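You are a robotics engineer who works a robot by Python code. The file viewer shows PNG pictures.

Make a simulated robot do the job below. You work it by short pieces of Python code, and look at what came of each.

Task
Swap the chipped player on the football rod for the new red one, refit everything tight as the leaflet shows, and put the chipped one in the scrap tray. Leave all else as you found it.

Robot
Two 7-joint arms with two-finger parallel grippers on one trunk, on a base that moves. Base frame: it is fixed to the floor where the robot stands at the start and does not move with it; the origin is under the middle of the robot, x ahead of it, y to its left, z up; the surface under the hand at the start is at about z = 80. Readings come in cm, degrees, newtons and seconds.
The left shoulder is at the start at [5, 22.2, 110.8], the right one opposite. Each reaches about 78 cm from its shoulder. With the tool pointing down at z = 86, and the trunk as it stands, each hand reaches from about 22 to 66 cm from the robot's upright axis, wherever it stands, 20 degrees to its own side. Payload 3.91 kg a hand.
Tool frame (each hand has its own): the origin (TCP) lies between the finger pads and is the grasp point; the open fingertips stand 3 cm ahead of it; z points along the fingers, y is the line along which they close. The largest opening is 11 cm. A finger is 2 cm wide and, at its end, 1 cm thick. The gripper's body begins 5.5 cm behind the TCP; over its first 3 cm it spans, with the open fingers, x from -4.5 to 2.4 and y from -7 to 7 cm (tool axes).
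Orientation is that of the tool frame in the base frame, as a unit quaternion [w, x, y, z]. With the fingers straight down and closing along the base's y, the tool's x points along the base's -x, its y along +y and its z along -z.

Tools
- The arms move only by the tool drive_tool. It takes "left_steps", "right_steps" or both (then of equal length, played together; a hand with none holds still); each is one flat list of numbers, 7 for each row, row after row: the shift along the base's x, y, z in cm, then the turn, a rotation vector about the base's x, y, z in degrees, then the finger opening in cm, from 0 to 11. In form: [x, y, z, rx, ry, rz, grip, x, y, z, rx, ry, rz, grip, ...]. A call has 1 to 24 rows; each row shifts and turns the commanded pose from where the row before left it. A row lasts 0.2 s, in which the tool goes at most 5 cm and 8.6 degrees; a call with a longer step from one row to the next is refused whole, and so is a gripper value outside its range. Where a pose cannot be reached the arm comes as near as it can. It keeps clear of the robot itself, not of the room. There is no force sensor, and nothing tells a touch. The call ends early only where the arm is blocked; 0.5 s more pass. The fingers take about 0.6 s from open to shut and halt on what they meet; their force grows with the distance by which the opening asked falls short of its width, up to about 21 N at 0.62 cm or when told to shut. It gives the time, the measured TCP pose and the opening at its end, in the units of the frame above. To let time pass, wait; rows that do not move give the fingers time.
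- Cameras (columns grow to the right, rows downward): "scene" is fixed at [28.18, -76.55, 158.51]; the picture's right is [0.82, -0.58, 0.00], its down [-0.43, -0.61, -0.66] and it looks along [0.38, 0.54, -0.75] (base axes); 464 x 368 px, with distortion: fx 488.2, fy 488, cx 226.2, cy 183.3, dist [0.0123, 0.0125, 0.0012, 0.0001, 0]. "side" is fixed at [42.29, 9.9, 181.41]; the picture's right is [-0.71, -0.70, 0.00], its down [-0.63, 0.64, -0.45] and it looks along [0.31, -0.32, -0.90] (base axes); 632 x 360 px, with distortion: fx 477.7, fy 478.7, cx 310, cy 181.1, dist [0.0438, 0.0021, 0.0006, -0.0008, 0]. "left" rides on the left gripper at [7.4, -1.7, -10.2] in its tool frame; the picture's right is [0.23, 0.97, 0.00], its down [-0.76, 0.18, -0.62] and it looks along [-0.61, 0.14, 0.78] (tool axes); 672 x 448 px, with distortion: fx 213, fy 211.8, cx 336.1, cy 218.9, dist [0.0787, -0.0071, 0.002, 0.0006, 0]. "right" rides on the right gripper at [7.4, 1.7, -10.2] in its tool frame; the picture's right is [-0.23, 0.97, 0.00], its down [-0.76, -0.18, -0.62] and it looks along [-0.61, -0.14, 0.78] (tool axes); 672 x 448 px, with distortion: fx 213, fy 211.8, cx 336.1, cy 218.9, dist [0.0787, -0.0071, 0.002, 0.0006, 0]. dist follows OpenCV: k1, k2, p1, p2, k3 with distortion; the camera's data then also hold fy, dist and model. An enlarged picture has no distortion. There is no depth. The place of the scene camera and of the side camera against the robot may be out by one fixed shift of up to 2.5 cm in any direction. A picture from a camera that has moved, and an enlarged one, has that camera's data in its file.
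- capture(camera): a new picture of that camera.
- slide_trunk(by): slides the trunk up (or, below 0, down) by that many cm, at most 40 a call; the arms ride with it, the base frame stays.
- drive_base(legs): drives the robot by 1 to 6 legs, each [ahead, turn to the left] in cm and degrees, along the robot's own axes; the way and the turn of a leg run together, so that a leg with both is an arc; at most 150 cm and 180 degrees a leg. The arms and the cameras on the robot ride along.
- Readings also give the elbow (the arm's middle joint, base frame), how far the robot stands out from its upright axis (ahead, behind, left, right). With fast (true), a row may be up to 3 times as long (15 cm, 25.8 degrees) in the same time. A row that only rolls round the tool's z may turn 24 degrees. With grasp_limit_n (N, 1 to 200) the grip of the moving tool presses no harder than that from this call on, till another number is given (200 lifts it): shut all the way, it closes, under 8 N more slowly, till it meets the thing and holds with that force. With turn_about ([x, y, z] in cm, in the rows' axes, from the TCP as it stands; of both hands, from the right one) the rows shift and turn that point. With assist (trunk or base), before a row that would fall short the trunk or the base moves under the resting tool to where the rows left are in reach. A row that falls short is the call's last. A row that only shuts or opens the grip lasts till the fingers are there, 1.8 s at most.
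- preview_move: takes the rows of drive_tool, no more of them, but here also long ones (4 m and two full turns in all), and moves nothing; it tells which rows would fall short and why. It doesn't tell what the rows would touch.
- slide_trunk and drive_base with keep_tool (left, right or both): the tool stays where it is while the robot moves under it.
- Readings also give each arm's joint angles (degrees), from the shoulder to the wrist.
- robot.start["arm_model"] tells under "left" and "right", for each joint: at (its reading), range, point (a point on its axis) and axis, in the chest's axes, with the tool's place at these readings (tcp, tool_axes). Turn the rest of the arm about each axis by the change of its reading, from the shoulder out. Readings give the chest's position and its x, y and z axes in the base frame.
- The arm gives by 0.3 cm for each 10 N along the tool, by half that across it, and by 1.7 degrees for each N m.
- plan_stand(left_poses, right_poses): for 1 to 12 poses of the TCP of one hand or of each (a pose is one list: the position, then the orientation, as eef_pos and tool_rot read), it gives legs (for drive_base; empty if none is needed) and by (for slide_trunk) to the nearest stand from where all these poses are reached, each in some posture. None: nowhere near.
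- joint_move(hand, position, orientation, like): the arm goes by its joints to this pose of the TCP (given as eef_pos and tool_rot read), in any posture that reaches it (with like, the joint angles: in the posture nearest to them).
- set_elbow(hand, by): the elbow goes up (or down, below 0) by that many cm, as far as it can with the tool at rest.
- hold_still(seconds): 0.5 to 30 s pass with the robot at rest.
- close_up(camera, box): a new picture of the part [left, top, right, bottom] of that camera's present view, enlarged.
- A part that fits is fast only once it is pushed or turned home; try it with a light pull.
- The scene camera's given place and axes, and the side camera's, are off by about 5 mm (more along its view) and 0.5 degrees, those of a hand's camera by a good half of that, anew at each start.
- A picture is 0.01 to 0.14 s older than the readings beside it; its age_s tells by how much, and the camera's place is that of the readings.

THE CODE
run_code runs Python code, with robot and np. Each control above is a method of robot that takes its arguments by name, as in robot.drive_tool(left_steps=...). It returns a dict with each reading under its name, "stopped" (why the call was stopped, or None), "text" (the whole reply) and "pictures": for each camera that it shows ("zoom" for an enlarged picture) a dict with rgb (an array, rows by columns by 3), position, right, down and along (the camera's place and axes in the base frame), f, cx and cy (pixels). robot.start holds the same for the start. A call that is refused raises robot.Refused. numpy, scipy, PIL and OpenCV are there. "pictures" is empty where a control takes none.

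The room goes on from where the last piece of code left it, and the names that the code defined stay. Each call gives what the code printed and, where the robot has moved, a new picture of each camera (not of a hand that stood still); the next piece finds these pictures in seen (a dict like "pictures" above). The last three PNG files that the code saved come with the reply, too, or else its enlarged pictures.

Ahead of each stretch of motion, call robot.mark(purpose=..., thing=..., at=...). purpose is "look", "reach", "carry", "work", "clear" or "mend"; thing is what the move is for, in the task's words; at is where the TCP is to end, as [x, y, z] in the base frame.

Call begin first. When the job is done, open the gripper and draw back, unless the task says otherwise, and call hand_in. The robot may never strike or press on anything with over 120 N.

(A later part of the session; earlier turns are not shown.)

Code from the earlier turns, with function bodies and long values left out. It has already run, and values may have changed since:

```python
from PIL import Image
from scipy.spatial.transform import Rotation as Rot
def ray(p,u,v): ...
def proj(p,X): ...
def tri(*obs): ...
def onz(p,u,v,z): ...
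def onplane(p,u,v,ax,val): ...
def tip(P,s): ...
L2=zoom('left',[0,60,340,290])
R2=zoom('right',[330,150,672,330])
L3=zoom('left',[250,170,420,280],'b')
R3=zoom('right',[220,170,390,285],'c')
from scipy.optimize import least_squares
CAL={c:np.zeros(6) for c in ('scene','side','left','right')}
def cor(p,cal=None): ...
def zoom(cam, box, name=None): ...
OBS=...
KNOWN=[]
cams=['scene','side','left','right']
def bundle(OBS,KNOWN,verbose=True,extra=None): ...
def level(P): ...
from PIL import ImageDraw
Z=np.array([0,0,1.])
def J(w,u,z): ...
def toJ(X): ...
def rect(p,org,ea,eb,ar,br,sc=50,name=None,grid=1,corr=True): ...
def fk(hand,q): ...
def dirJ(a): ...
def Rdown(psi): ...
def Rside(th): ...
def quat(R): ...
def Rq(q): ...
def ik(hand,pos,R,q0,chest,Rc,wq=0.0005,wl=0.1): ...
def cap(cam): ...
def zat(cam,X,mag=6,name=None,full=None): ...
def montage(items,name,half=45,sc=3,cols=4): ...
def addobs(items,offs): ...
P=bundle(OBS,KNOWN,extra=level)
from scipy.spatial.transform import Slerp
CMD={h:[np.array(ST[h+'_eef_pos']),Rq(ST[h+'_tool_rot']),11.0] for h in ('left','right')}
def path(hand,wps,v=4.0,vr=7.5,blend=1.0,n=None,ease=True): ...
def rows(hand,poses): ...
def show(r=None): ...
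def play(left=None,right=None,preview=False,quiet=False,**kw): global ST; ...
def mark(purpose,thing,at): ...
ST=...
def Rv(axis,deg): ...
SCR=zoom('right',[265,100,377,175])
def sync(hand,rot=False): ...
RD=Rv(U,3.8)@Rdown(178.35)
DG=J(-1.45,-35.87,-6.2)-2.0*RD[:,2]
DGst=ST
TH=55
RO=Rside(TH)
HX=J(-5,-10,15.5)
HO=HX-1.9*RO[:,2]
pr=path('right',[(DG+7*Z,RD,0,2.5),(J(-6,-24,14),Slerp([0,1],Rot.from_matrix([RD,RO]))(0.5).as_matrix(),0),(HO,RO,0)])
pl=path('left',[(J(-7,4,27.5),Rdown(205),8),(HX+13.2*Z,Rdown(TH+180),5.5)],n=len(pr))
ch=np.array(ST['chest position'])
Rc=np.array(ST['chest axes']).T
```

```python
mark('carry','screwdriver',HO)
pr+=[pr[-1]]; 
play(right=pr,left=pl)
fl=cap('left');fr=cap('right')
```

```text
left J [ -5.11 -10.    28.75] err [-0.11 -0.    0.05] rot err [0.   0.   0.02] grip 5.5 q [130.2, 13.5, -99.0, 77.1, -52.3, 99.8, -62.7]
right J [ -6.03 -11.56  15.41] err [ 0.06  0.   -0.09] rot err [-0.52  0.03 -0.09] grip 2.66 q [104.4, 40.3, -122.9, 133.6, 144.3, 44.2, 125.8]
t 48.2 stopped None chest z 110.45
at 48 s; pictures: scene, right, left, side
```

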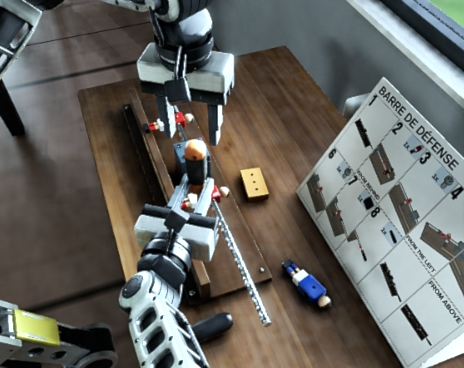

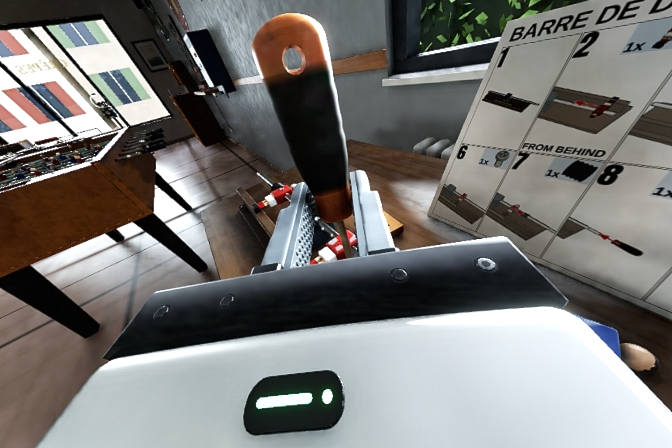

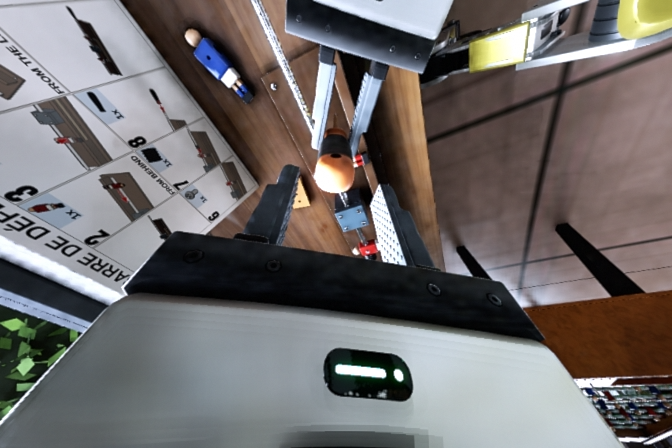

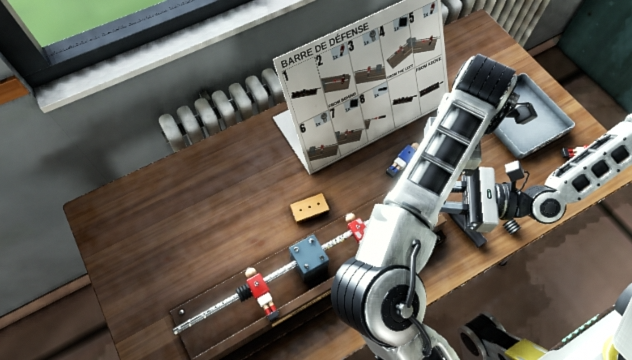

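```python
def overlay(p,curves,name,sc=1.5,corr=True):
    q=cor(p) if corr else p
    I=Image.fromarray(p['rgb']).resize((int(p['rgb'].shape[1]*sc),int(p['rgb'].shape[0]*sc)),Image.BICUBIC); d=ImageDraw.Draw(I,'RGBA')
    for c in curves:
        uv=(proj(q,c)+0.5)*sc-0.5; d.line([tuple(x) for x in uv],fill=(0,255,0,200),width=1)
    I.save(name+'.png'); return I
def circ(c,ax,r,n=40):
    ax=np.array(ax,float)/np.linalg.norm(ax); a=np.cross(ax,[.3,.5,.81]);a/=np.linalg.norm(a);b=np.cross(ax,a);t=np.linspace(0,2*np.pi,n)
    return c+r*(np.outer(np.cos(t),a)+np.outer(np.sin(t),b))
def pose(h,st=None): st=st or ST; return np.array(st[h+'_eef_pos']),Rq(st[h+'_tool_rot'])
pg,Rg=pose('right',DGst)
tipT=Rg.T@(P['dtip']-pg); holeT=Rg.T@(P['dhole']-pg); print(tipT,holeT)
pR,RR=pose('right')
PROF=[(0,0.05),(1.6,.3),(9.9,.3),(10.6,1.3),(12.2,1.22),(15,1.58),(19.2,1.58),(20.1,1.1)]
def drv(tip,ax): return [circ(tip+ax*s,ax,r) for s,r in PROF]+[np.array([tip,tip+ax*21])]
tipW=pR+RR@np.array([tipT[0],0,tipT[2]]); axW=RR@np.array([1,0,0.])
HL=zoom('left',[280,115,392,205]); overlay(HL,drv(tipW,axW),'a')
HR=zoom('right',[200,0,440,270]); overlay(HR,drv(tipW,axW),'b')
z=zoom('right',[425,50,672,280],'c')
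```

```text
[-11.89  -0.06   1.9 ] [7.31 0.31 0.5 ]
at 48 s; pictures: a.png, b.png, c.png
```

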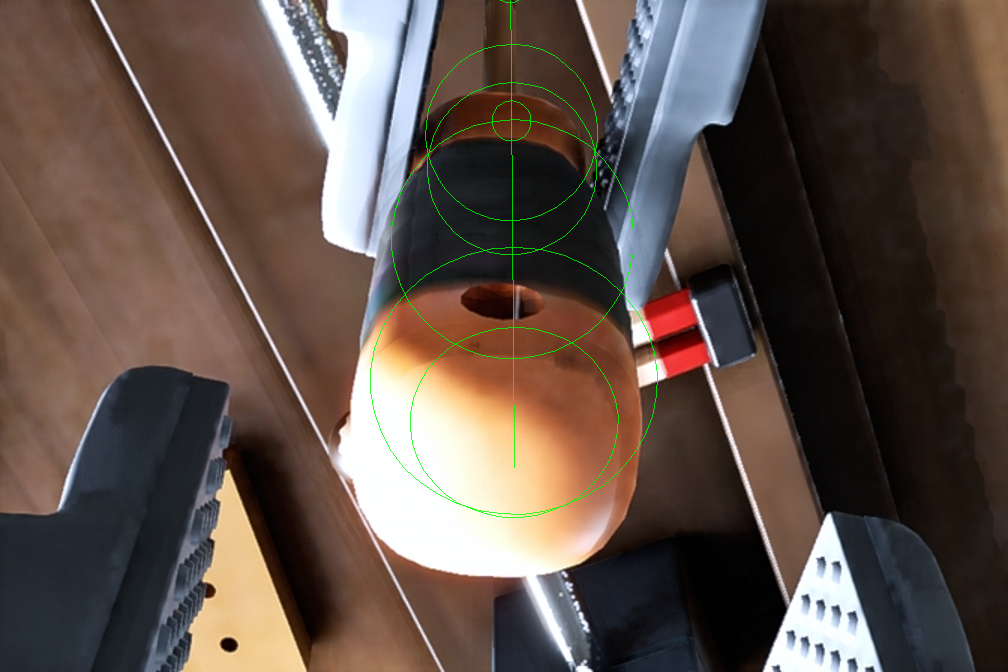

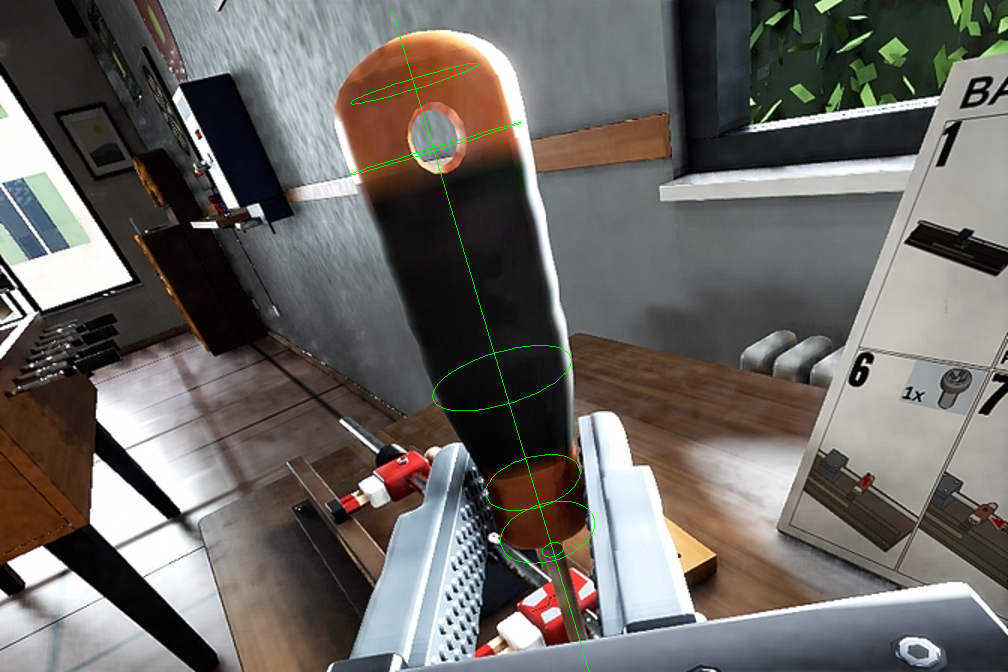

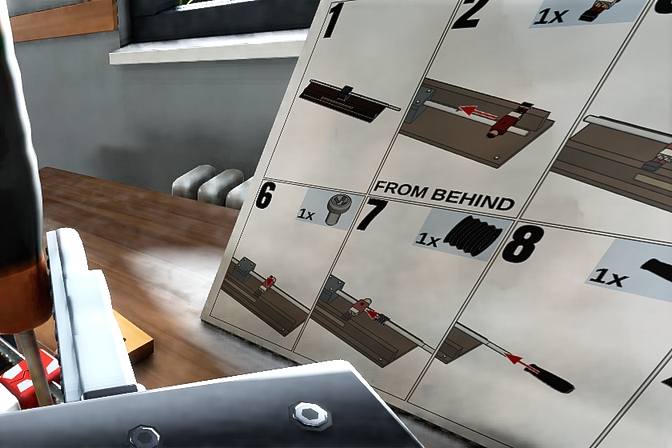

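```python
def fingers(h,st=None):
    st=st or ST; p,R=pose(h,st); g=st[h+'_grip_width']/2; out=[]
    for s in (-1,1):
        out.append(p+np.array([[-1,s*g,-3],[-1,s*g,3],[1,s*g,3],[1,s*g,-3]])@R.T)
        out.append(p+np.array([[1,s*g,3],[1,s*(g+1),3],[1,s*(g+1),1.5]])@R.T)
    return out
HL2=zoom('left',[240,60,440,240]); overlay(HL2,fingers('left')+fingers('right'),'a',sc=2)
HR2=zoom('right',[260,150,400,275]); overlay(HR2,fingers('right'),'b',sc=1.5)
HC=zoom('scene',[140,90,240,220]); overlay(HC,fingers('left')+fingers('right')+drv(tipW,axW),'c',sc=2.5)
```

```text
at 48 s; pictures: a.png, b.png, c.png
```

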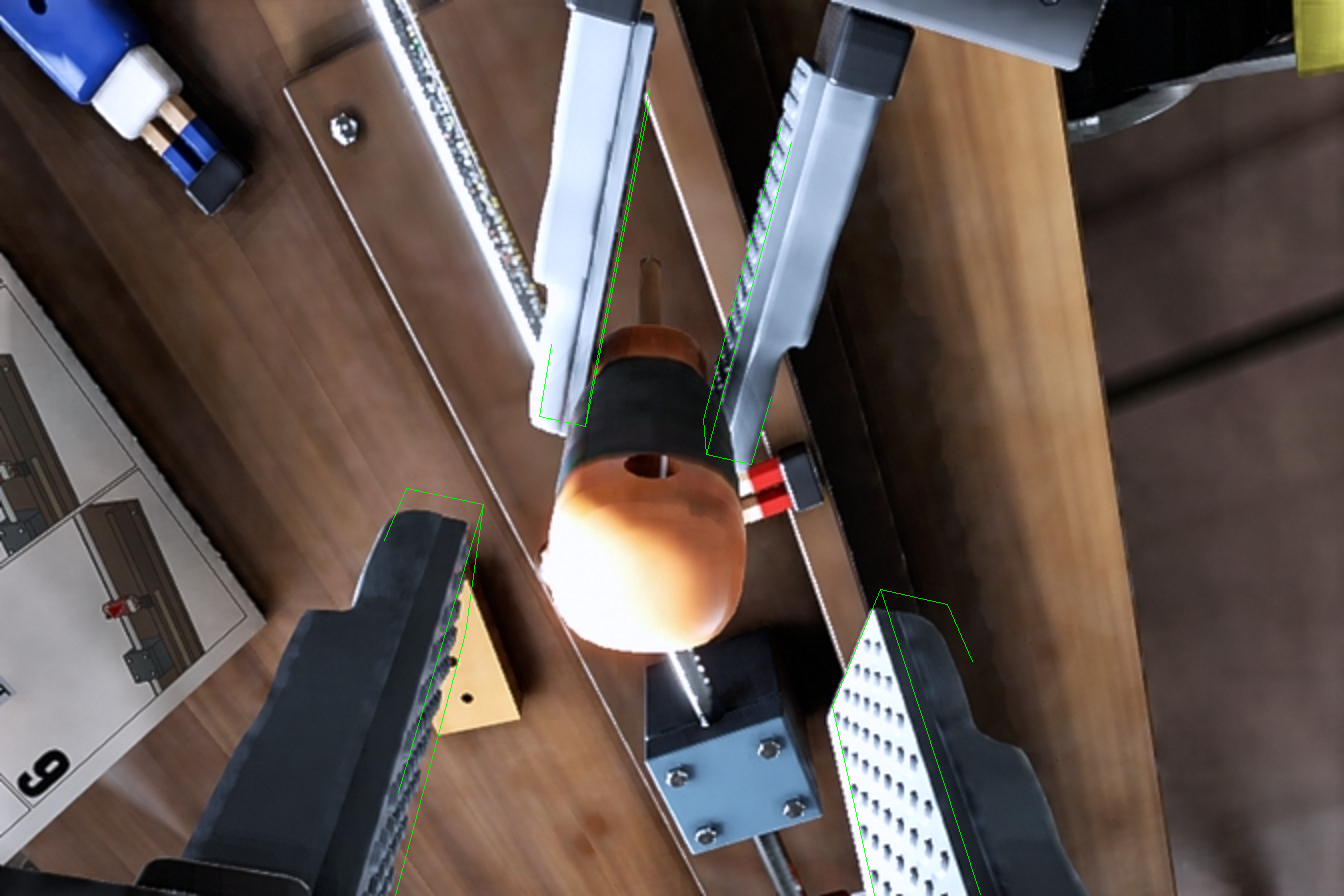

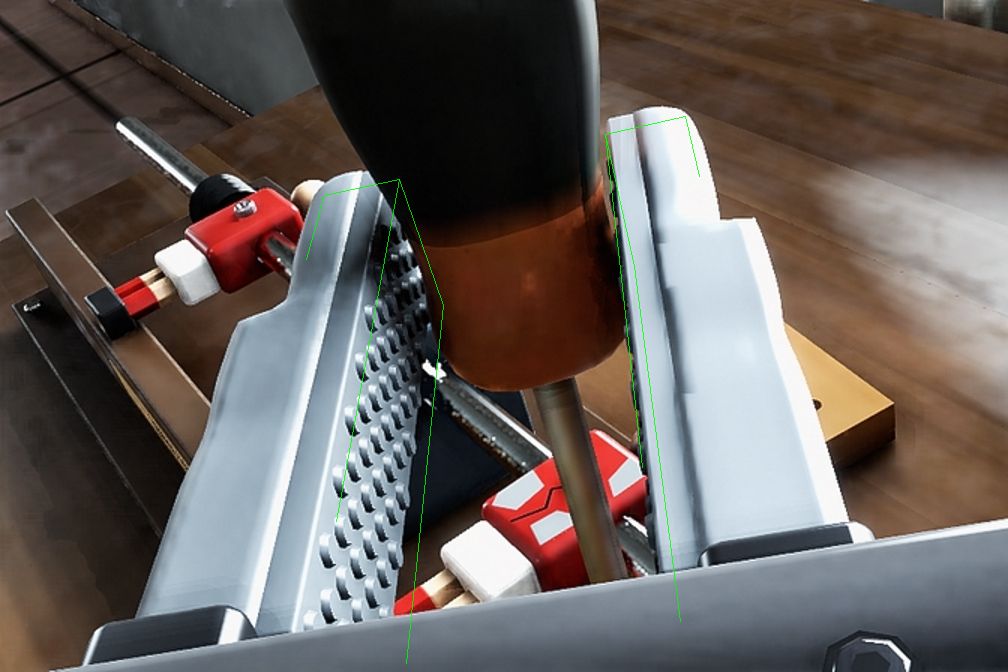

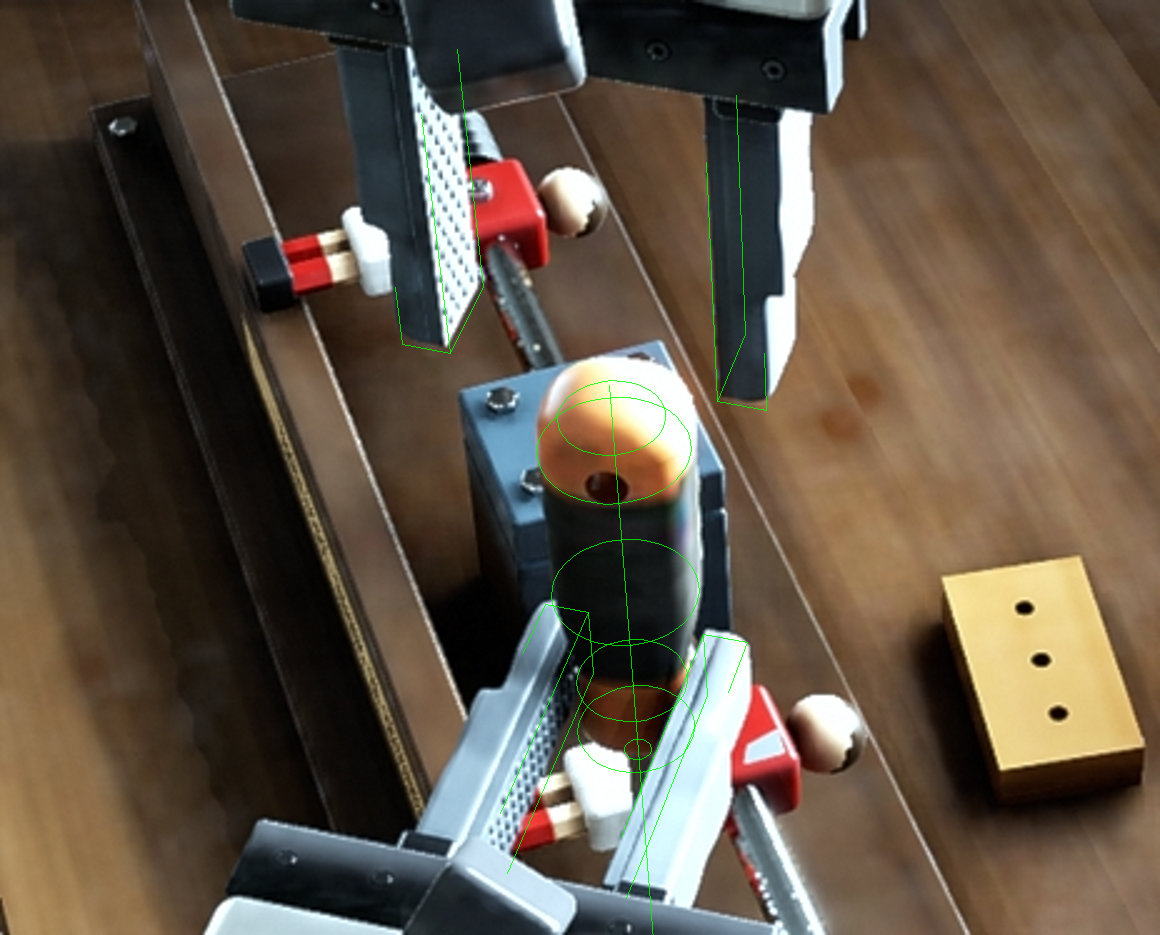

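```python
X,e=tri((cor(HR),436/1.5,138/1.5),(cor(HL),503/1.5,301/1.5),(cor(HC),607/2.5,487/2.5)); print(RR.T@(X-pR),e)
X,e=tri((cor(HR),436/1.5,138/1.5),(cor(HL),503/1.5,301/1.5)); print(RR.T@(X-pR),e)
X,e=tri((cor(HR),436/1.5,138/1.5),(cor(HC),607/2.5,487/2.5)); print(RR.T@(X-pR),e)
# views in the right tool's plane y=0 cannot be had; rectify on plane z=2 instead
rect(HR,pR+RR[:,2]*1.95,RR[:,1],RR[:,0],(-3,3),(10,-5),55,'a')
HL3=zoom('left',[280,90,392,165]); pL,RL=pose('left')
im=Image.fromarray(np.clip((HL3['rgb']/255.)**0.6*255,0,255).astype('u1')); H3=dict(HL3); H3['rgb']=np.array(im)
overlay(H3,drv(tipW,axW),'b')
montage([(n,zat('left',P[n],5,full=fl),P[n]) for n in ('boltFR','plateFR','bluehole','screwO')],'c')
```

```text
[7.42 0.28 0.82] [0.03, 0.1, 0.1]
[7.45 0.3  0.89] [0.05, 0.05]
[7.46 0.28 0.67] [0.01, 0.01]
at 48 s; pictures: a.png, b.png, c.png
```

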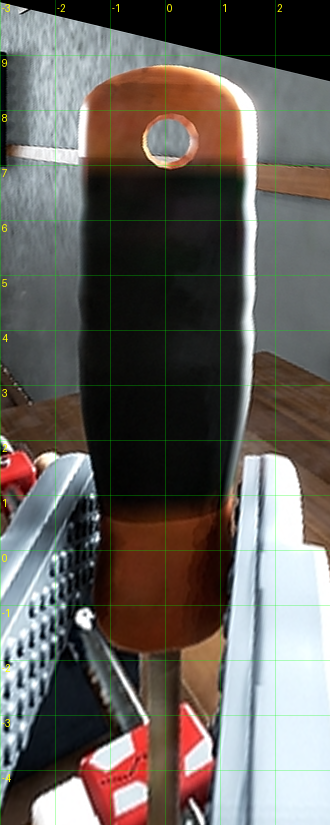

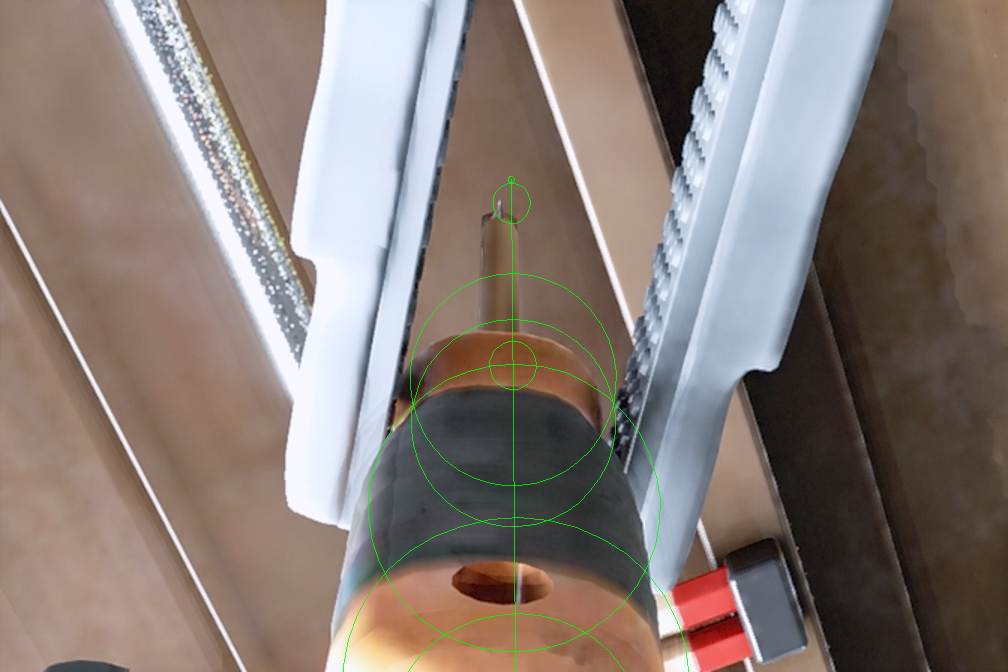

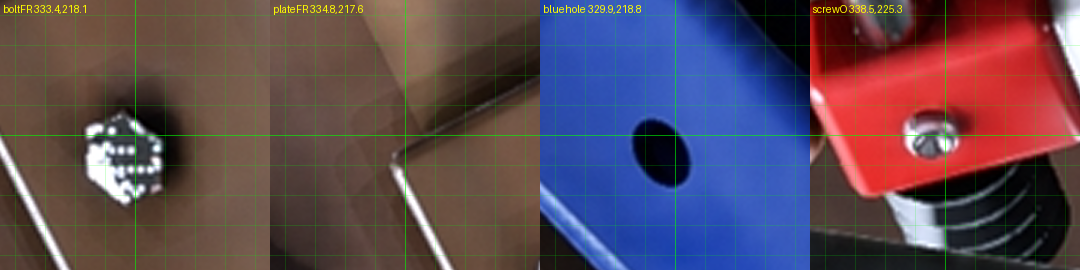

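```python
IL2=[(n,zat('left',P[n],5,full=fl),P[n]) for n in ('boltFR','plateFR','bluehole','screwO')]
addobs(IL2,[(-4,7),(-4,9),(-4.7,6),(-4.3,1.7)])
OBS['bluehole']=[o for o in OBS['bluehole'] if o[0] is not L2]
FL=zoom('left',[355,165,415,235]); FL2=zoom('left',[265,145,325,215]); 
for n,p in (('a',FL),('b',FL2)): Image.fromarray(p['rgb']).resize((1344,896),Image.BICUBIC).save(n+'.png')
Image.fromarray(np.hstack([R3['rgb'][:260,:260],L3['rgb'][:260,412:],R2['rgb'][:260,100:360],L2['rgb'][100:360,340:600]])).save('c.png')
```

```text
at 48 s; pictures: a.png, b.png, c.png
```

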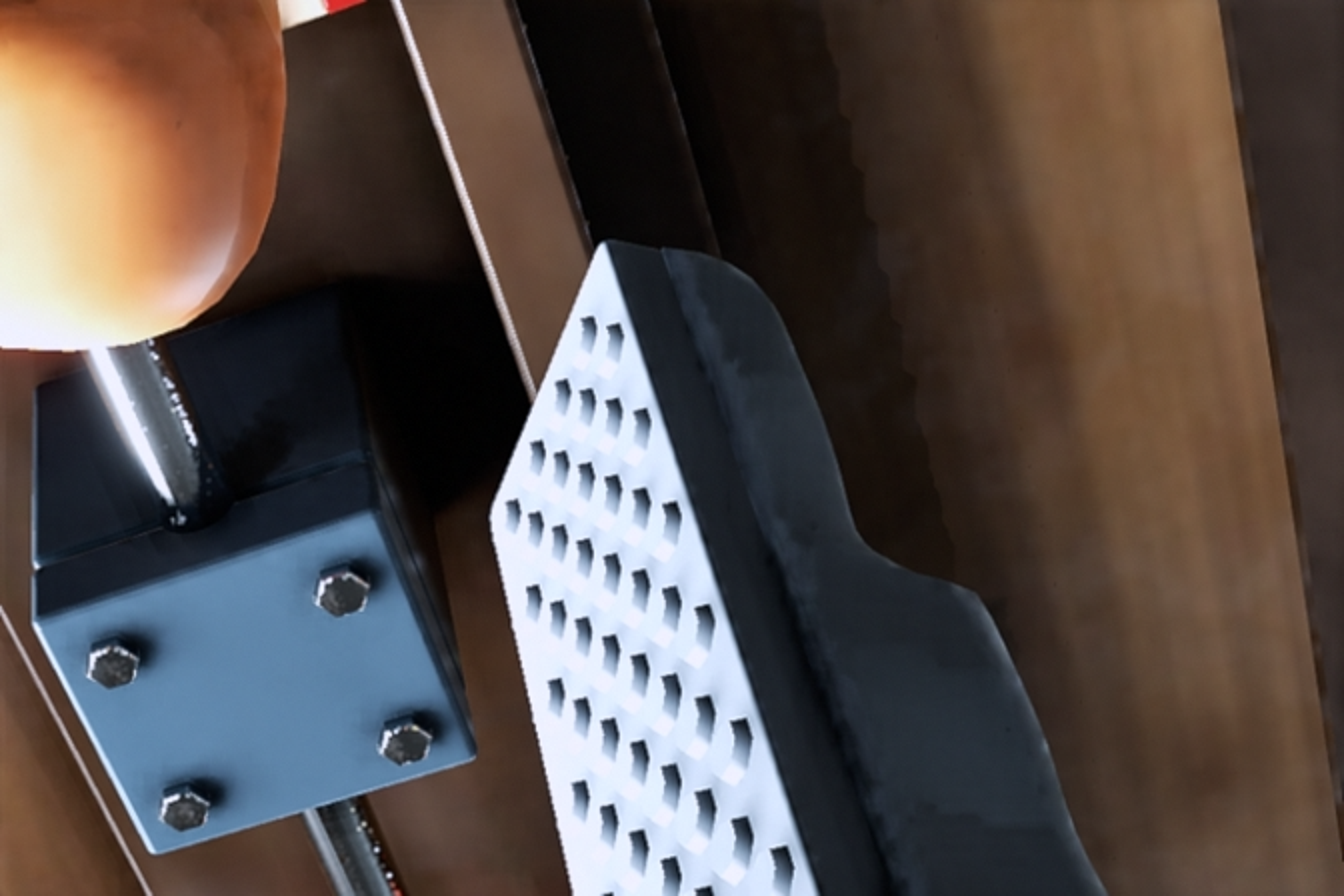

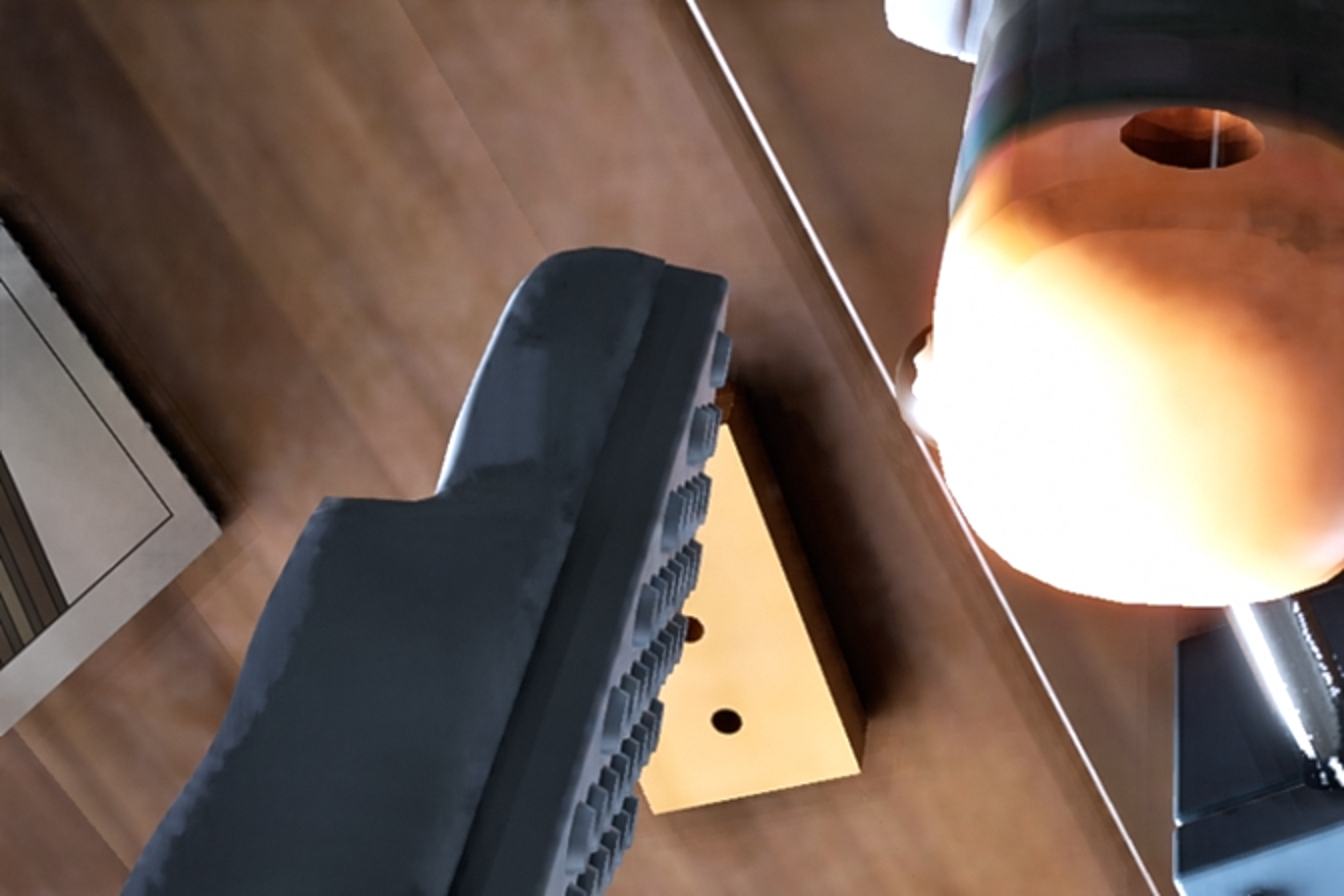

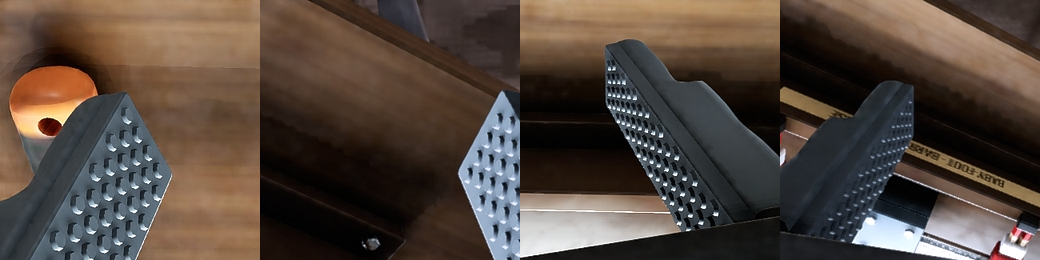

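```python
FO=[('left',FL,ST,1,1,(302,120)),('left',FL,ST,1,-1,(245,256.5)),('left',FL2,ST,-1,1,(363.5,138.5)),
('left',L3,robot.start,1,1,(654,91)),('left',L3,robot.start,1,-1,(610,174)),('left',L2,robot.start,-1,1,(474,186)),('left',L2,robot.start,-1,-1,(473,237)),
('right',R3,robot.start,-1,1,(127,92)),('right',R3,robot.start,-1,-1,(173,174)),('right',R2,robot.start,1,1,(186,45)),('right',R2,robot.start,1,-1,(186,103))]
OBS['screwC']+= [(SCR,)+tuple(proj(cor(SCR),J(-0.05,0.22,1.56))[0])]
def stn(p): return (p['cam'],)+tuple(np.round(p['position'],1))
def bundle2():
    names=list(OBS); st=sorted({stn(p) for n in names for p,u,v in OBS[n] if p['cam'] in('left','right')})
    X0=[P[n] for n in names]; ns=len(st)
    x0=np.concatenate([np.concatenate([CAL[c] for c in cams]),[.5,.7,1.8],[.9,3,.1],np.zeros(6*ns),np.ravel(X0)])
    def res(x,det=False):
        cal={c:x[6*i:6*i+6] for i,c in enumerate(cams)}; sh=x[24:27]; fg=x[27:30]; sn=dict(zip(st,x[30:30+6*ns].reshape(-1,6))); Pp=dict(zip(names,x[30+6*ns:].reshape(-1,3)))
        r=[];D={};cache={}
        def cc(p):
            if id(p) not in cache: cache[id(p)]=cor(p,{p['cam']:cal[p['cam']]+sn.get(stn(p),0)})
            return cache[id(p)]
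        def pj(q,X):
            c=X-q['position']; z=c@q['along']; return np.array([c@q['right']/z*q['f']+q['cx'],c@q['down']/z*q['f']+q['cy']])
        for n in names:
            for p,u,v in OBS[n]:
                q=cc(p); dist=np.linalg.norm(Pp[n]-q['position']); ecm=(pj(q,Pp[n])-(u,v))/q['f']*dist
                r+=list(ecm/np.hypot(1.5/q['f']*dist,0.03)); D.setdefault(n,[]).append(round(float(np.linalg.norm(ecm)),2))
        for p,X,uv,s in KNOWN:
            q=cc(p); e=(pj(q,X)-uv)/q['f']*np.linalg.norm(X-q['position']); r+=list(e/s); D.setdefault('known',[]).append(round(float(np.linalg.norm(e)),2))
        for h,p,s_,sy,sx,uv in FO:
            pp,R=pose(h,s_); X=pp+R@np.array([sx*fg[0],sy*(s_[h+'_grip_width']/2+fg[2]),fg[1]]); q=cor(p,cal)
            e=(pj(q,X)-uv)/q['f']*15; r+=list(e/0.03); D.setdefault('fing',[]).append(round(float(np.linalg.norm(e)),2))
        r+=list((fg-[.9,3,.1])/[.15,.08,.1])
        for c in ('scene','side'):
            p=robot.start['pictures'][c]; R=np.stack([p['right'],p['down'],p['along']],1)
            r+=list((cal[c][:3]-R.T@sh)/np.array([.35,.35,.7]))+list(cal[c][3:]/.35)
        for c in ('left','right'): r+=list(cal[c][:3]/.2)+list(cal[c][3:]/.2)
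        for k in st: r+=list(sn[k]/[.07,.07,.07,.12,.12,.12])
        r+=list(sh/1.5)+level(Pp)
        return (D,Pp,cal,fg,sn) if det else np.array(r)
    s=least_squares(res,x0,loss='soft_l1',f_scale=2,max_nfev=15)
    return res(s.x,True)
D,P2,cal,fg,sn=bundle2()
for n in P2: print(n,toJ(P2[n]),D[n])
print(D['known'],D['fing'],fg)
for c in cams: print(c,CAL[c],'->',cal[c])
for k in sn: print(k,sn[k])
```

```text
screwC [-0.04  0.16  1.31] [0.07, 0.01, 0.02, 0.01]
screwO [-0.07 24.19  1.31] [0.01, 0.03, 0.05, 0.05, 0.05]
headC [ 2.95  0.12 -0.13] [0.05, 0.04, 0.06]
headO [ 2.96 24.09 -0.19] [0.0, 0.0]
dtip [ 10.51 -36.12  -7.17] [0.11, 0.08, 0.03, 0.06, 0.0]
bluehole [ 11.87 -22.76  -5.25] [0.01, 0.03, 0.02, 0.02, 0.01]
newhole [-10.1  -61.88  -5.32] [0.03, 0.03, 0.01]
dhole [ -8.59 -35.34  -4.53] [0.02, 0.01, 0.01, 0.01, 0.0]
boltNR [ -9.02 -15.87  -5.85] [0.06, 0.02, 0.03, 0.15, 0.02, 0.03]
boltFR [  4.52 -15.85  -5.87] [0.04, 0.04, 0.13, 0.23, 0.09, 0.03, 0.02]
boltNL [-9.1  40.14 -5.86] [0.03, 0.03, 0.01]
boltFL [ 4.47 40.17 -5.87] [0.02, 0.01, 0.03]
railRN [ -7.69 -17.8   -0.96] [0.08, 0.05, 0.1, 0.16, 0.04, 0.02]
railRF [ -6.09 -17.78  -0.95] [0.05, 0.03, 0.04, 0.19, 0.02, 0.01]
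railLN [-7.79 41.05 -0.95] [0.04, 0.04]
railLF [-6.2  41.01 -0.97] [0.02, 0.0, 0.02, 0.02]
plateFR [  5.9  -17.77  -6.16] [0.03, 0.09, 0.02, 0.03]
plateFL [ 5.86 42.01 -6.17] [0.06, 0.03]
labelLtop [-7.91 25.18 -2.37] [0.01, 0.03]
[0.03, 0.13, 0.14] [0.07, 0.06, 0.09, 0.04, 0.02, 0.1, 0.05, 0.01, 0.01, 0.01, 0.01] [0.95 2.95 0.04]
scene [-0.14 -1.99 -0.99  0.53 -0.43  0.14] -> [-0.   -1.93 -0.99  0.55 -0.56  0.13]
side [-0.81 -0.66 -1.48  0.21 -0.06 -0.05] -> [-0.83 -0.68 -1.7   0.11 -0.13 -0.12]
left [-0.17 -0.06 -0.23 -0.08 -0.11  0.05] -> [-0.11 -0.16 -0.26 -0.04  0.03 -0.  ]
right [ 0.2  -0.17  0.04  0.13  0.12  0.37] -> [ 0.19 -0.32  0.09  0.09  0.16  0.29]
('left', np.float64(33.0), np.float64(0.4), np.float64(119.7)) [ 0.02  0.   -0.01 -0.03  0.04  0.01]
('left', np.float64(44.9), np.float64(-30.9), np.float64(119.8)) [-0.01  0.01  0.08 -0.04 -0.04  0.02]
('left', np.float64(49.4), np.float64(-36.7), np.float64(126.6)) [ 0.04 -0.01 -0.03  0.01  0.08  0.08]
('right', np.float64(29.6), np.float64(-34.8), np.float64(111.0)) [ 0.02 -0.03 -0.02  0.    0.06 -0.01]
('right', np.float64(33.1), np.float64(-64.3), np.float64(111.0)) [0.01 0.03 0.01 0.   0.   0.06]
('right', np.float64(59.1), np.float64(-37.5), np.float64(113.8)) [ 0.01  0.01 -0.01 -0.01  0.02  0.01]
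('right', np.float64(64.1), np.float64(-18.8), np.float64(103.0)) [ 0.03  0.06  0.02 -0.04  0.02  0.  ]
at 48 s; pictures: none, as the robot has not moved
```

```python
CAL.update(cal); P=P2
ang=np.radians(15.06)
U=np.array([np.sin(ang),np.cos(ang),0]); W=np.array([np.cos(ang),-np.sin(ang),0]); O=np.array([P['screwC'][0],P['screwC'][1],P['screwC'][2]-1.5]); print(O)
for n in P: print(n,toJ(P[n]))
X,e=tri((cor(HR),436/1.5,138/1.5),(cor(HL),503/1.5,301/1.5),(cor(HC),607/2.5,487/2.5)); print('hole in right',RR.T@(X-pR),e,'in left',RL.T@(X-pL))
tipT=Rg.T@(P['dtip']-pg); holeT=Rg.T@(P['dhole']-pg); print('table:',tipT,holeT)
o,d=ray(cor(HL3),499/1.5,201/1.5); zt=(pR+RR@tipT)[2]; Xt=o+d*(zt-o[2])/d[2]; print('tip in right',RR.T@(Xt-pR),'in left',RL.T@(Xt-pL))
PROF=[(0,0.05),(1.6,.3),(10.1,.3),(10.7,1.3),(12.2,1.22),(15.2,1.6),(19.7,1.6),(20.5,1.0)]
tipW=pR+RR@np.array([tipT[0],0,2.12]); overlay(HL,drv(tipW,axW),'a'); overlay(H3,drv(tipW,axW),'b'); overlay(HC,drv(tipW,axW),'c',sc=2.5);
```

```text
[ 61.41 -22.32  87.41]
screwC [0.  0.  1.5]
screwO [ 0.   24.03  1.5 ]
headC [ 2.99 -0.04  0.06]
headO [ 3.03 23.93 -0.  ]
dtip [ 10.49 -36.3   -6.98]
bluehole [ 11.88 -22.93  -5.06]
newhole [-10.15 -62.03  -5.13]
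dhole [ -8.61 -35.49  -4.34]
boltNR [ -9.   -16.02  -5.66]
boltFR [  4.54 -16.02  -5.68]
boltNL [-9.   39.99 -5.67]
boltFL [ 4.56 40.   -5.68]
railRN [ -7.67 -17.94  -0.76]
railRF [ -6.07 -17.93  -0.76]
railLN [-7.7  40.9  -0.76]
railLF [-6.1  40.86 -0.78]
plateFR [  5.91 -17.94  -5.97]
plateFL [ 5.96 41.84 -5.98]
labelLtop [-7.83 25.03 -2.18]
hole in right [7.5  0.29 0.67] [0.03, 0.06, 0.08] in left [ 1.08 -0.39  5.84]
table: [-11.93   0.01   2.09] [7.32 0.35 0.68]
tip in right [-11.93   0.03   2.12] in left [-0.22 -0.23 25.28]
at 48 s; pictures: a.png, b.png, c.png
```

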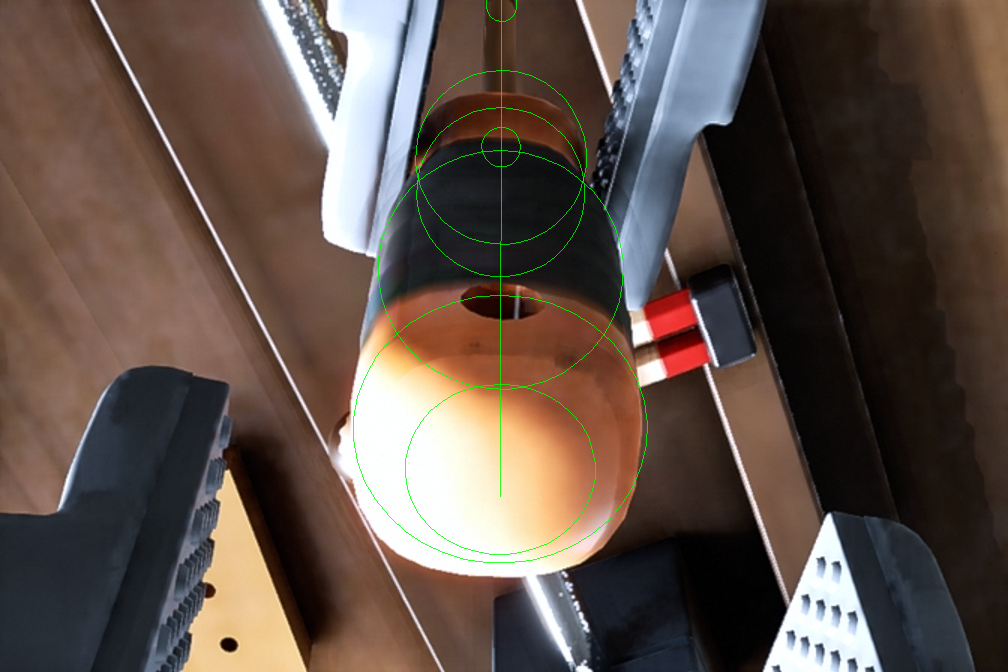

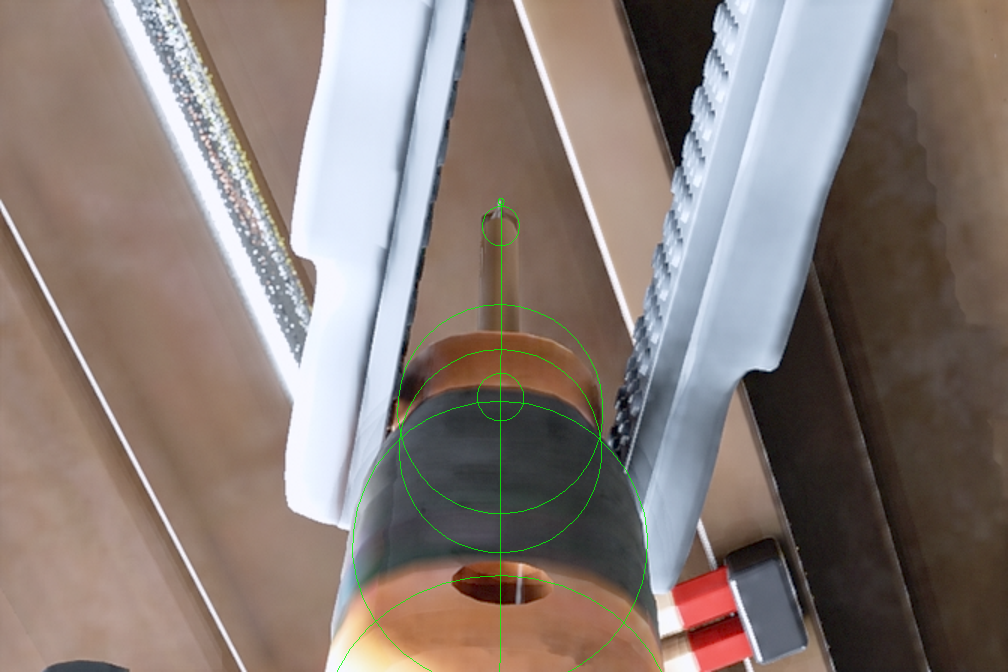

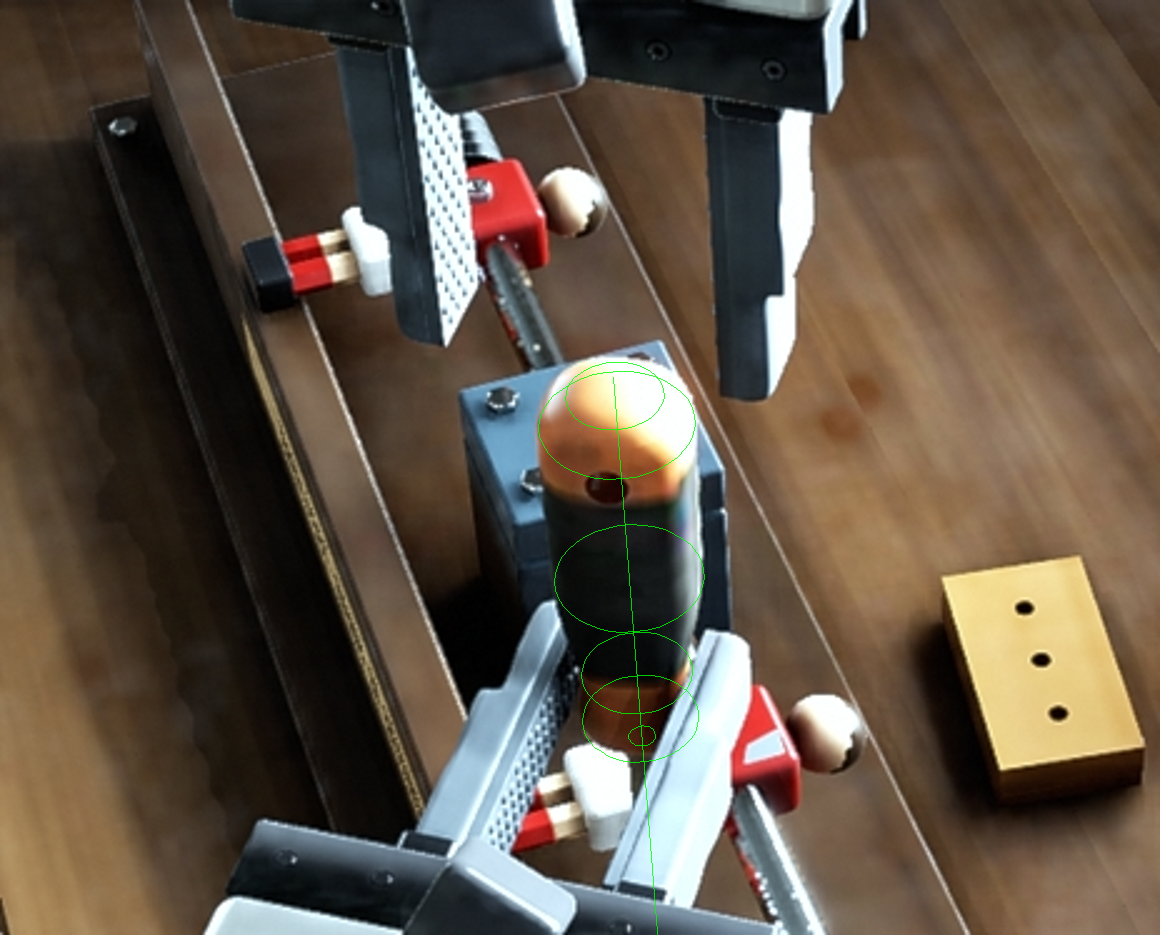

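```python
Bp=pR+RR@np.array([7.5,0,2.18]); Tp=pR+RR@np.array([-11.93,.02,2.11]); az=(Tp-Bp)/np.linalg.norm(Tp-Bp)
ax=RL[:,0]-az*(RL[:,0]@az); ax/=np.linalg.norm(ax); RLt=np.stack([ax,np.cross(az,ax),az],1)
pLt=Bp+az*2.1
print(RL.T@(pLt-pL), np.degrees(Rot.from_matrix(RL.T@RLt).as_rotvec()))
LT=CMD['left'][0]+(pLt-pL); LRt=RLt@RL.T@CMD['left'][1]
mark('reach','screwdriver',LT)
pl=path('left',[(LT-5*az,LRt,4.6,2),(LT,LRt,4.2,2)]); pl+=[pl[-1]]
play(left=pl)
pL,RL=pose('left'); pR,RR=pose('right')
Bp=pR+RR@np.array([7.5,0,2.18]); Tp=pR+RR@np.array([-11.93,.02,2.11]); print(RL.T@(Bp-pL),RL.T@(Tp-pL))
HL4=zoom('left',[250,100,420,290]); overlay(HL4,drv(pL+RL[:,2]*17.33,-RL[:,2]),'a',sc=2)
HL5=zoom('left',[280,100,392,175]); overlay(HL5,drv(pL+RL[:,2]*17.33,-RL[:,2]),'b');
```

```text
[-0.41 -0.11  7.96] [0.33 0.65 0.  ]
left J [-4.63 -9.87 21.  ] err [0.02 0.02 0.07] rot err [0.02 0.1  0.38] grip 4.22 q [124.5, 17.0, -103.2, 87.9, -56.6, 89.1, -59.1]
right J [ -6.   -11.73  15.59] err [ 0.06 -0.02 -0.1 ] rot err [-0.4   0.01  0.16] grip 2.66 q [104.7, 40.4, -122.8, 133.7, 144.6, 44.0, 125.8]
t 50.1 stopped None chest z 110.37
[ 0.11  0.08 -2.08] [ 0.06  0.07 17.35]
at 50 s; pictures: scene, left, side, a.png, b.png
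```

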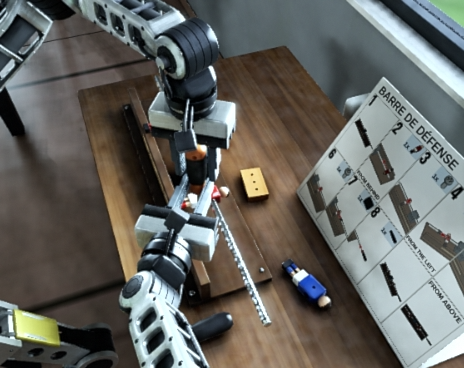

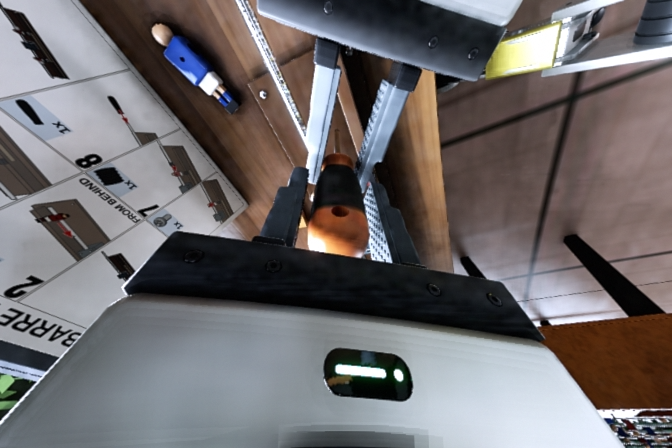

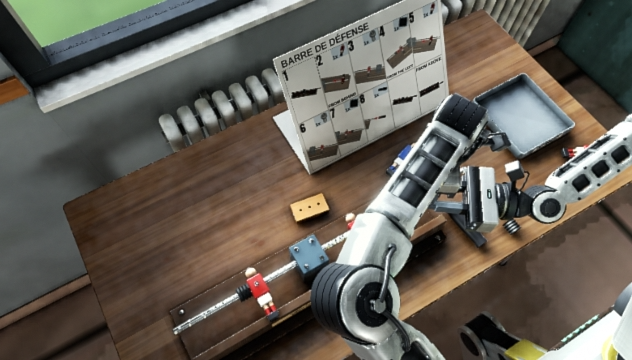

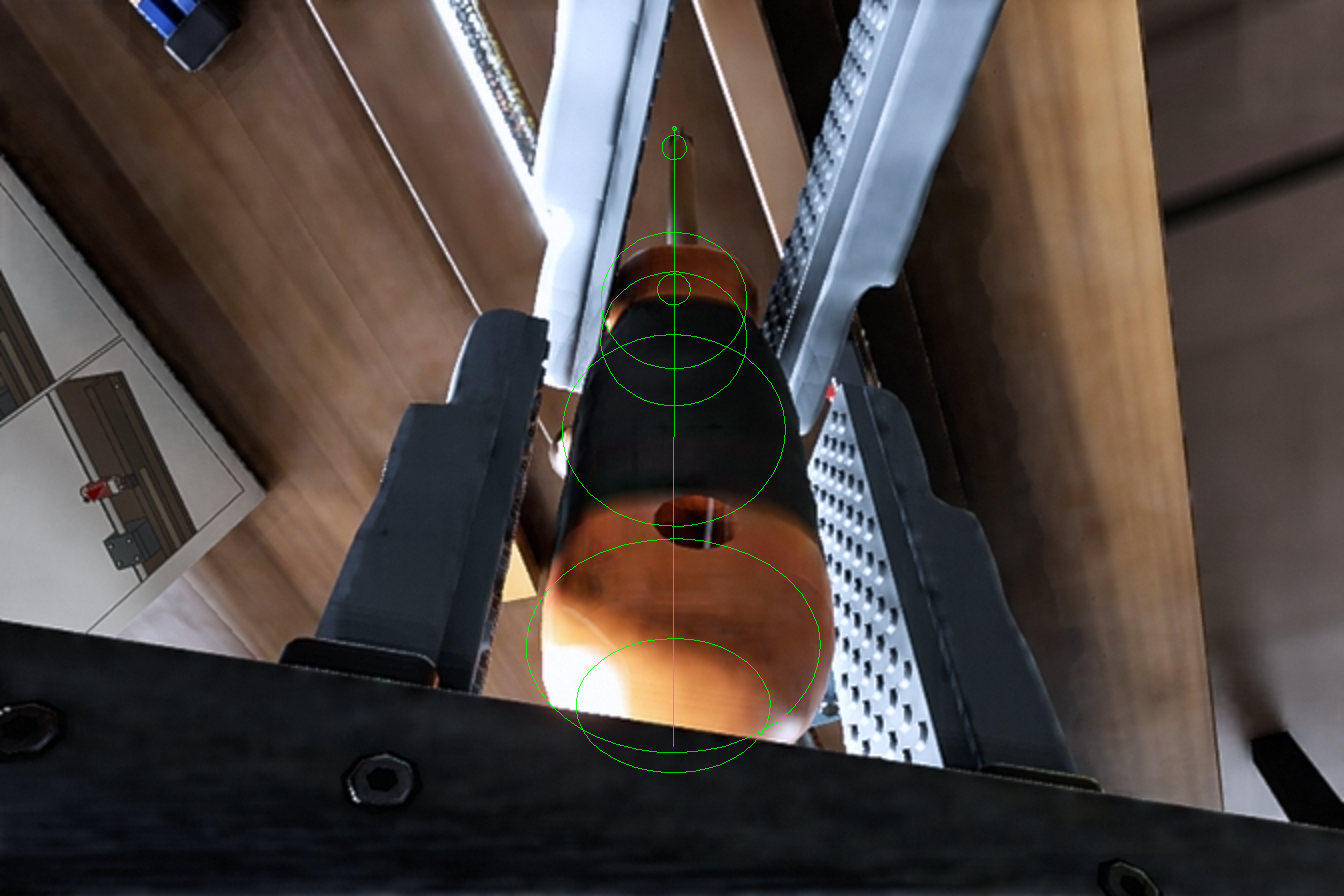

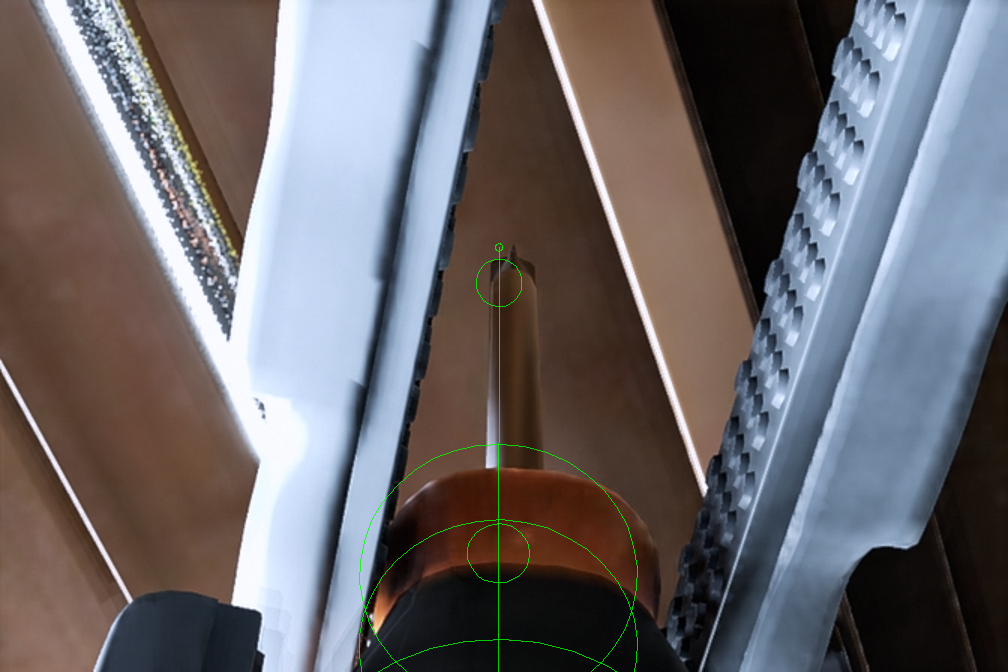

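```python
def toolpt(p,u,v,h,zt,st=None):
    pp,R=pose(h,st); o,d=ray(cor(p),u,v); o=R.T@(o-pp); d=R.T@d; return o+d*(zt-o[2])/d[2]
print(toolpt(HL4,695/2,521/2,'left',-2.08), toolpt(HL5,513/1.5,245/1.5,'left',17.35))
p,R,g=CMD['left']; p2=p+R@np.array([0.03,0.16,0])
play(left=[(p2,R,3.9),(p2,R,3.7),(p2,R,0)])
HL4=zoom('left',[250,100,420,290]); pL,RL=pose('left'); overlay(HL4,drv(pL+RL[:,2]*17.33,-RL[:,2]),'a',sc=2)
HL5=zoom('left',[280,100,392,175]); overlay(HL5,drv(pL+RL[:,2]*17.33,-RL[:,2]),'b');
```

```text
[ 1.61 -0.14 -2.08] [ 0.07  0.18 17.35]
left J [-4.83 -9.79 20.96] err [-0.03  0.02  0.03] rot err [-0.14  0.13  0.27] grip 3.28 q [124.6, 17.3, -103.1, 88.4, -56.7, 88.9, -58.8]
right J [ -6.08 -11.61  15.74] err [-0.01  0.1   0.05] rot err [-0.42 -0.1   0.27] grip 2.66 q [104.7, 40.3, -122.8, 133.7, 144.4, 44.0, 125.8]
t 50.9 stopped None chest z 110.37
at 51 s; pictures: scene, right, left, side, a.png, b.png
```

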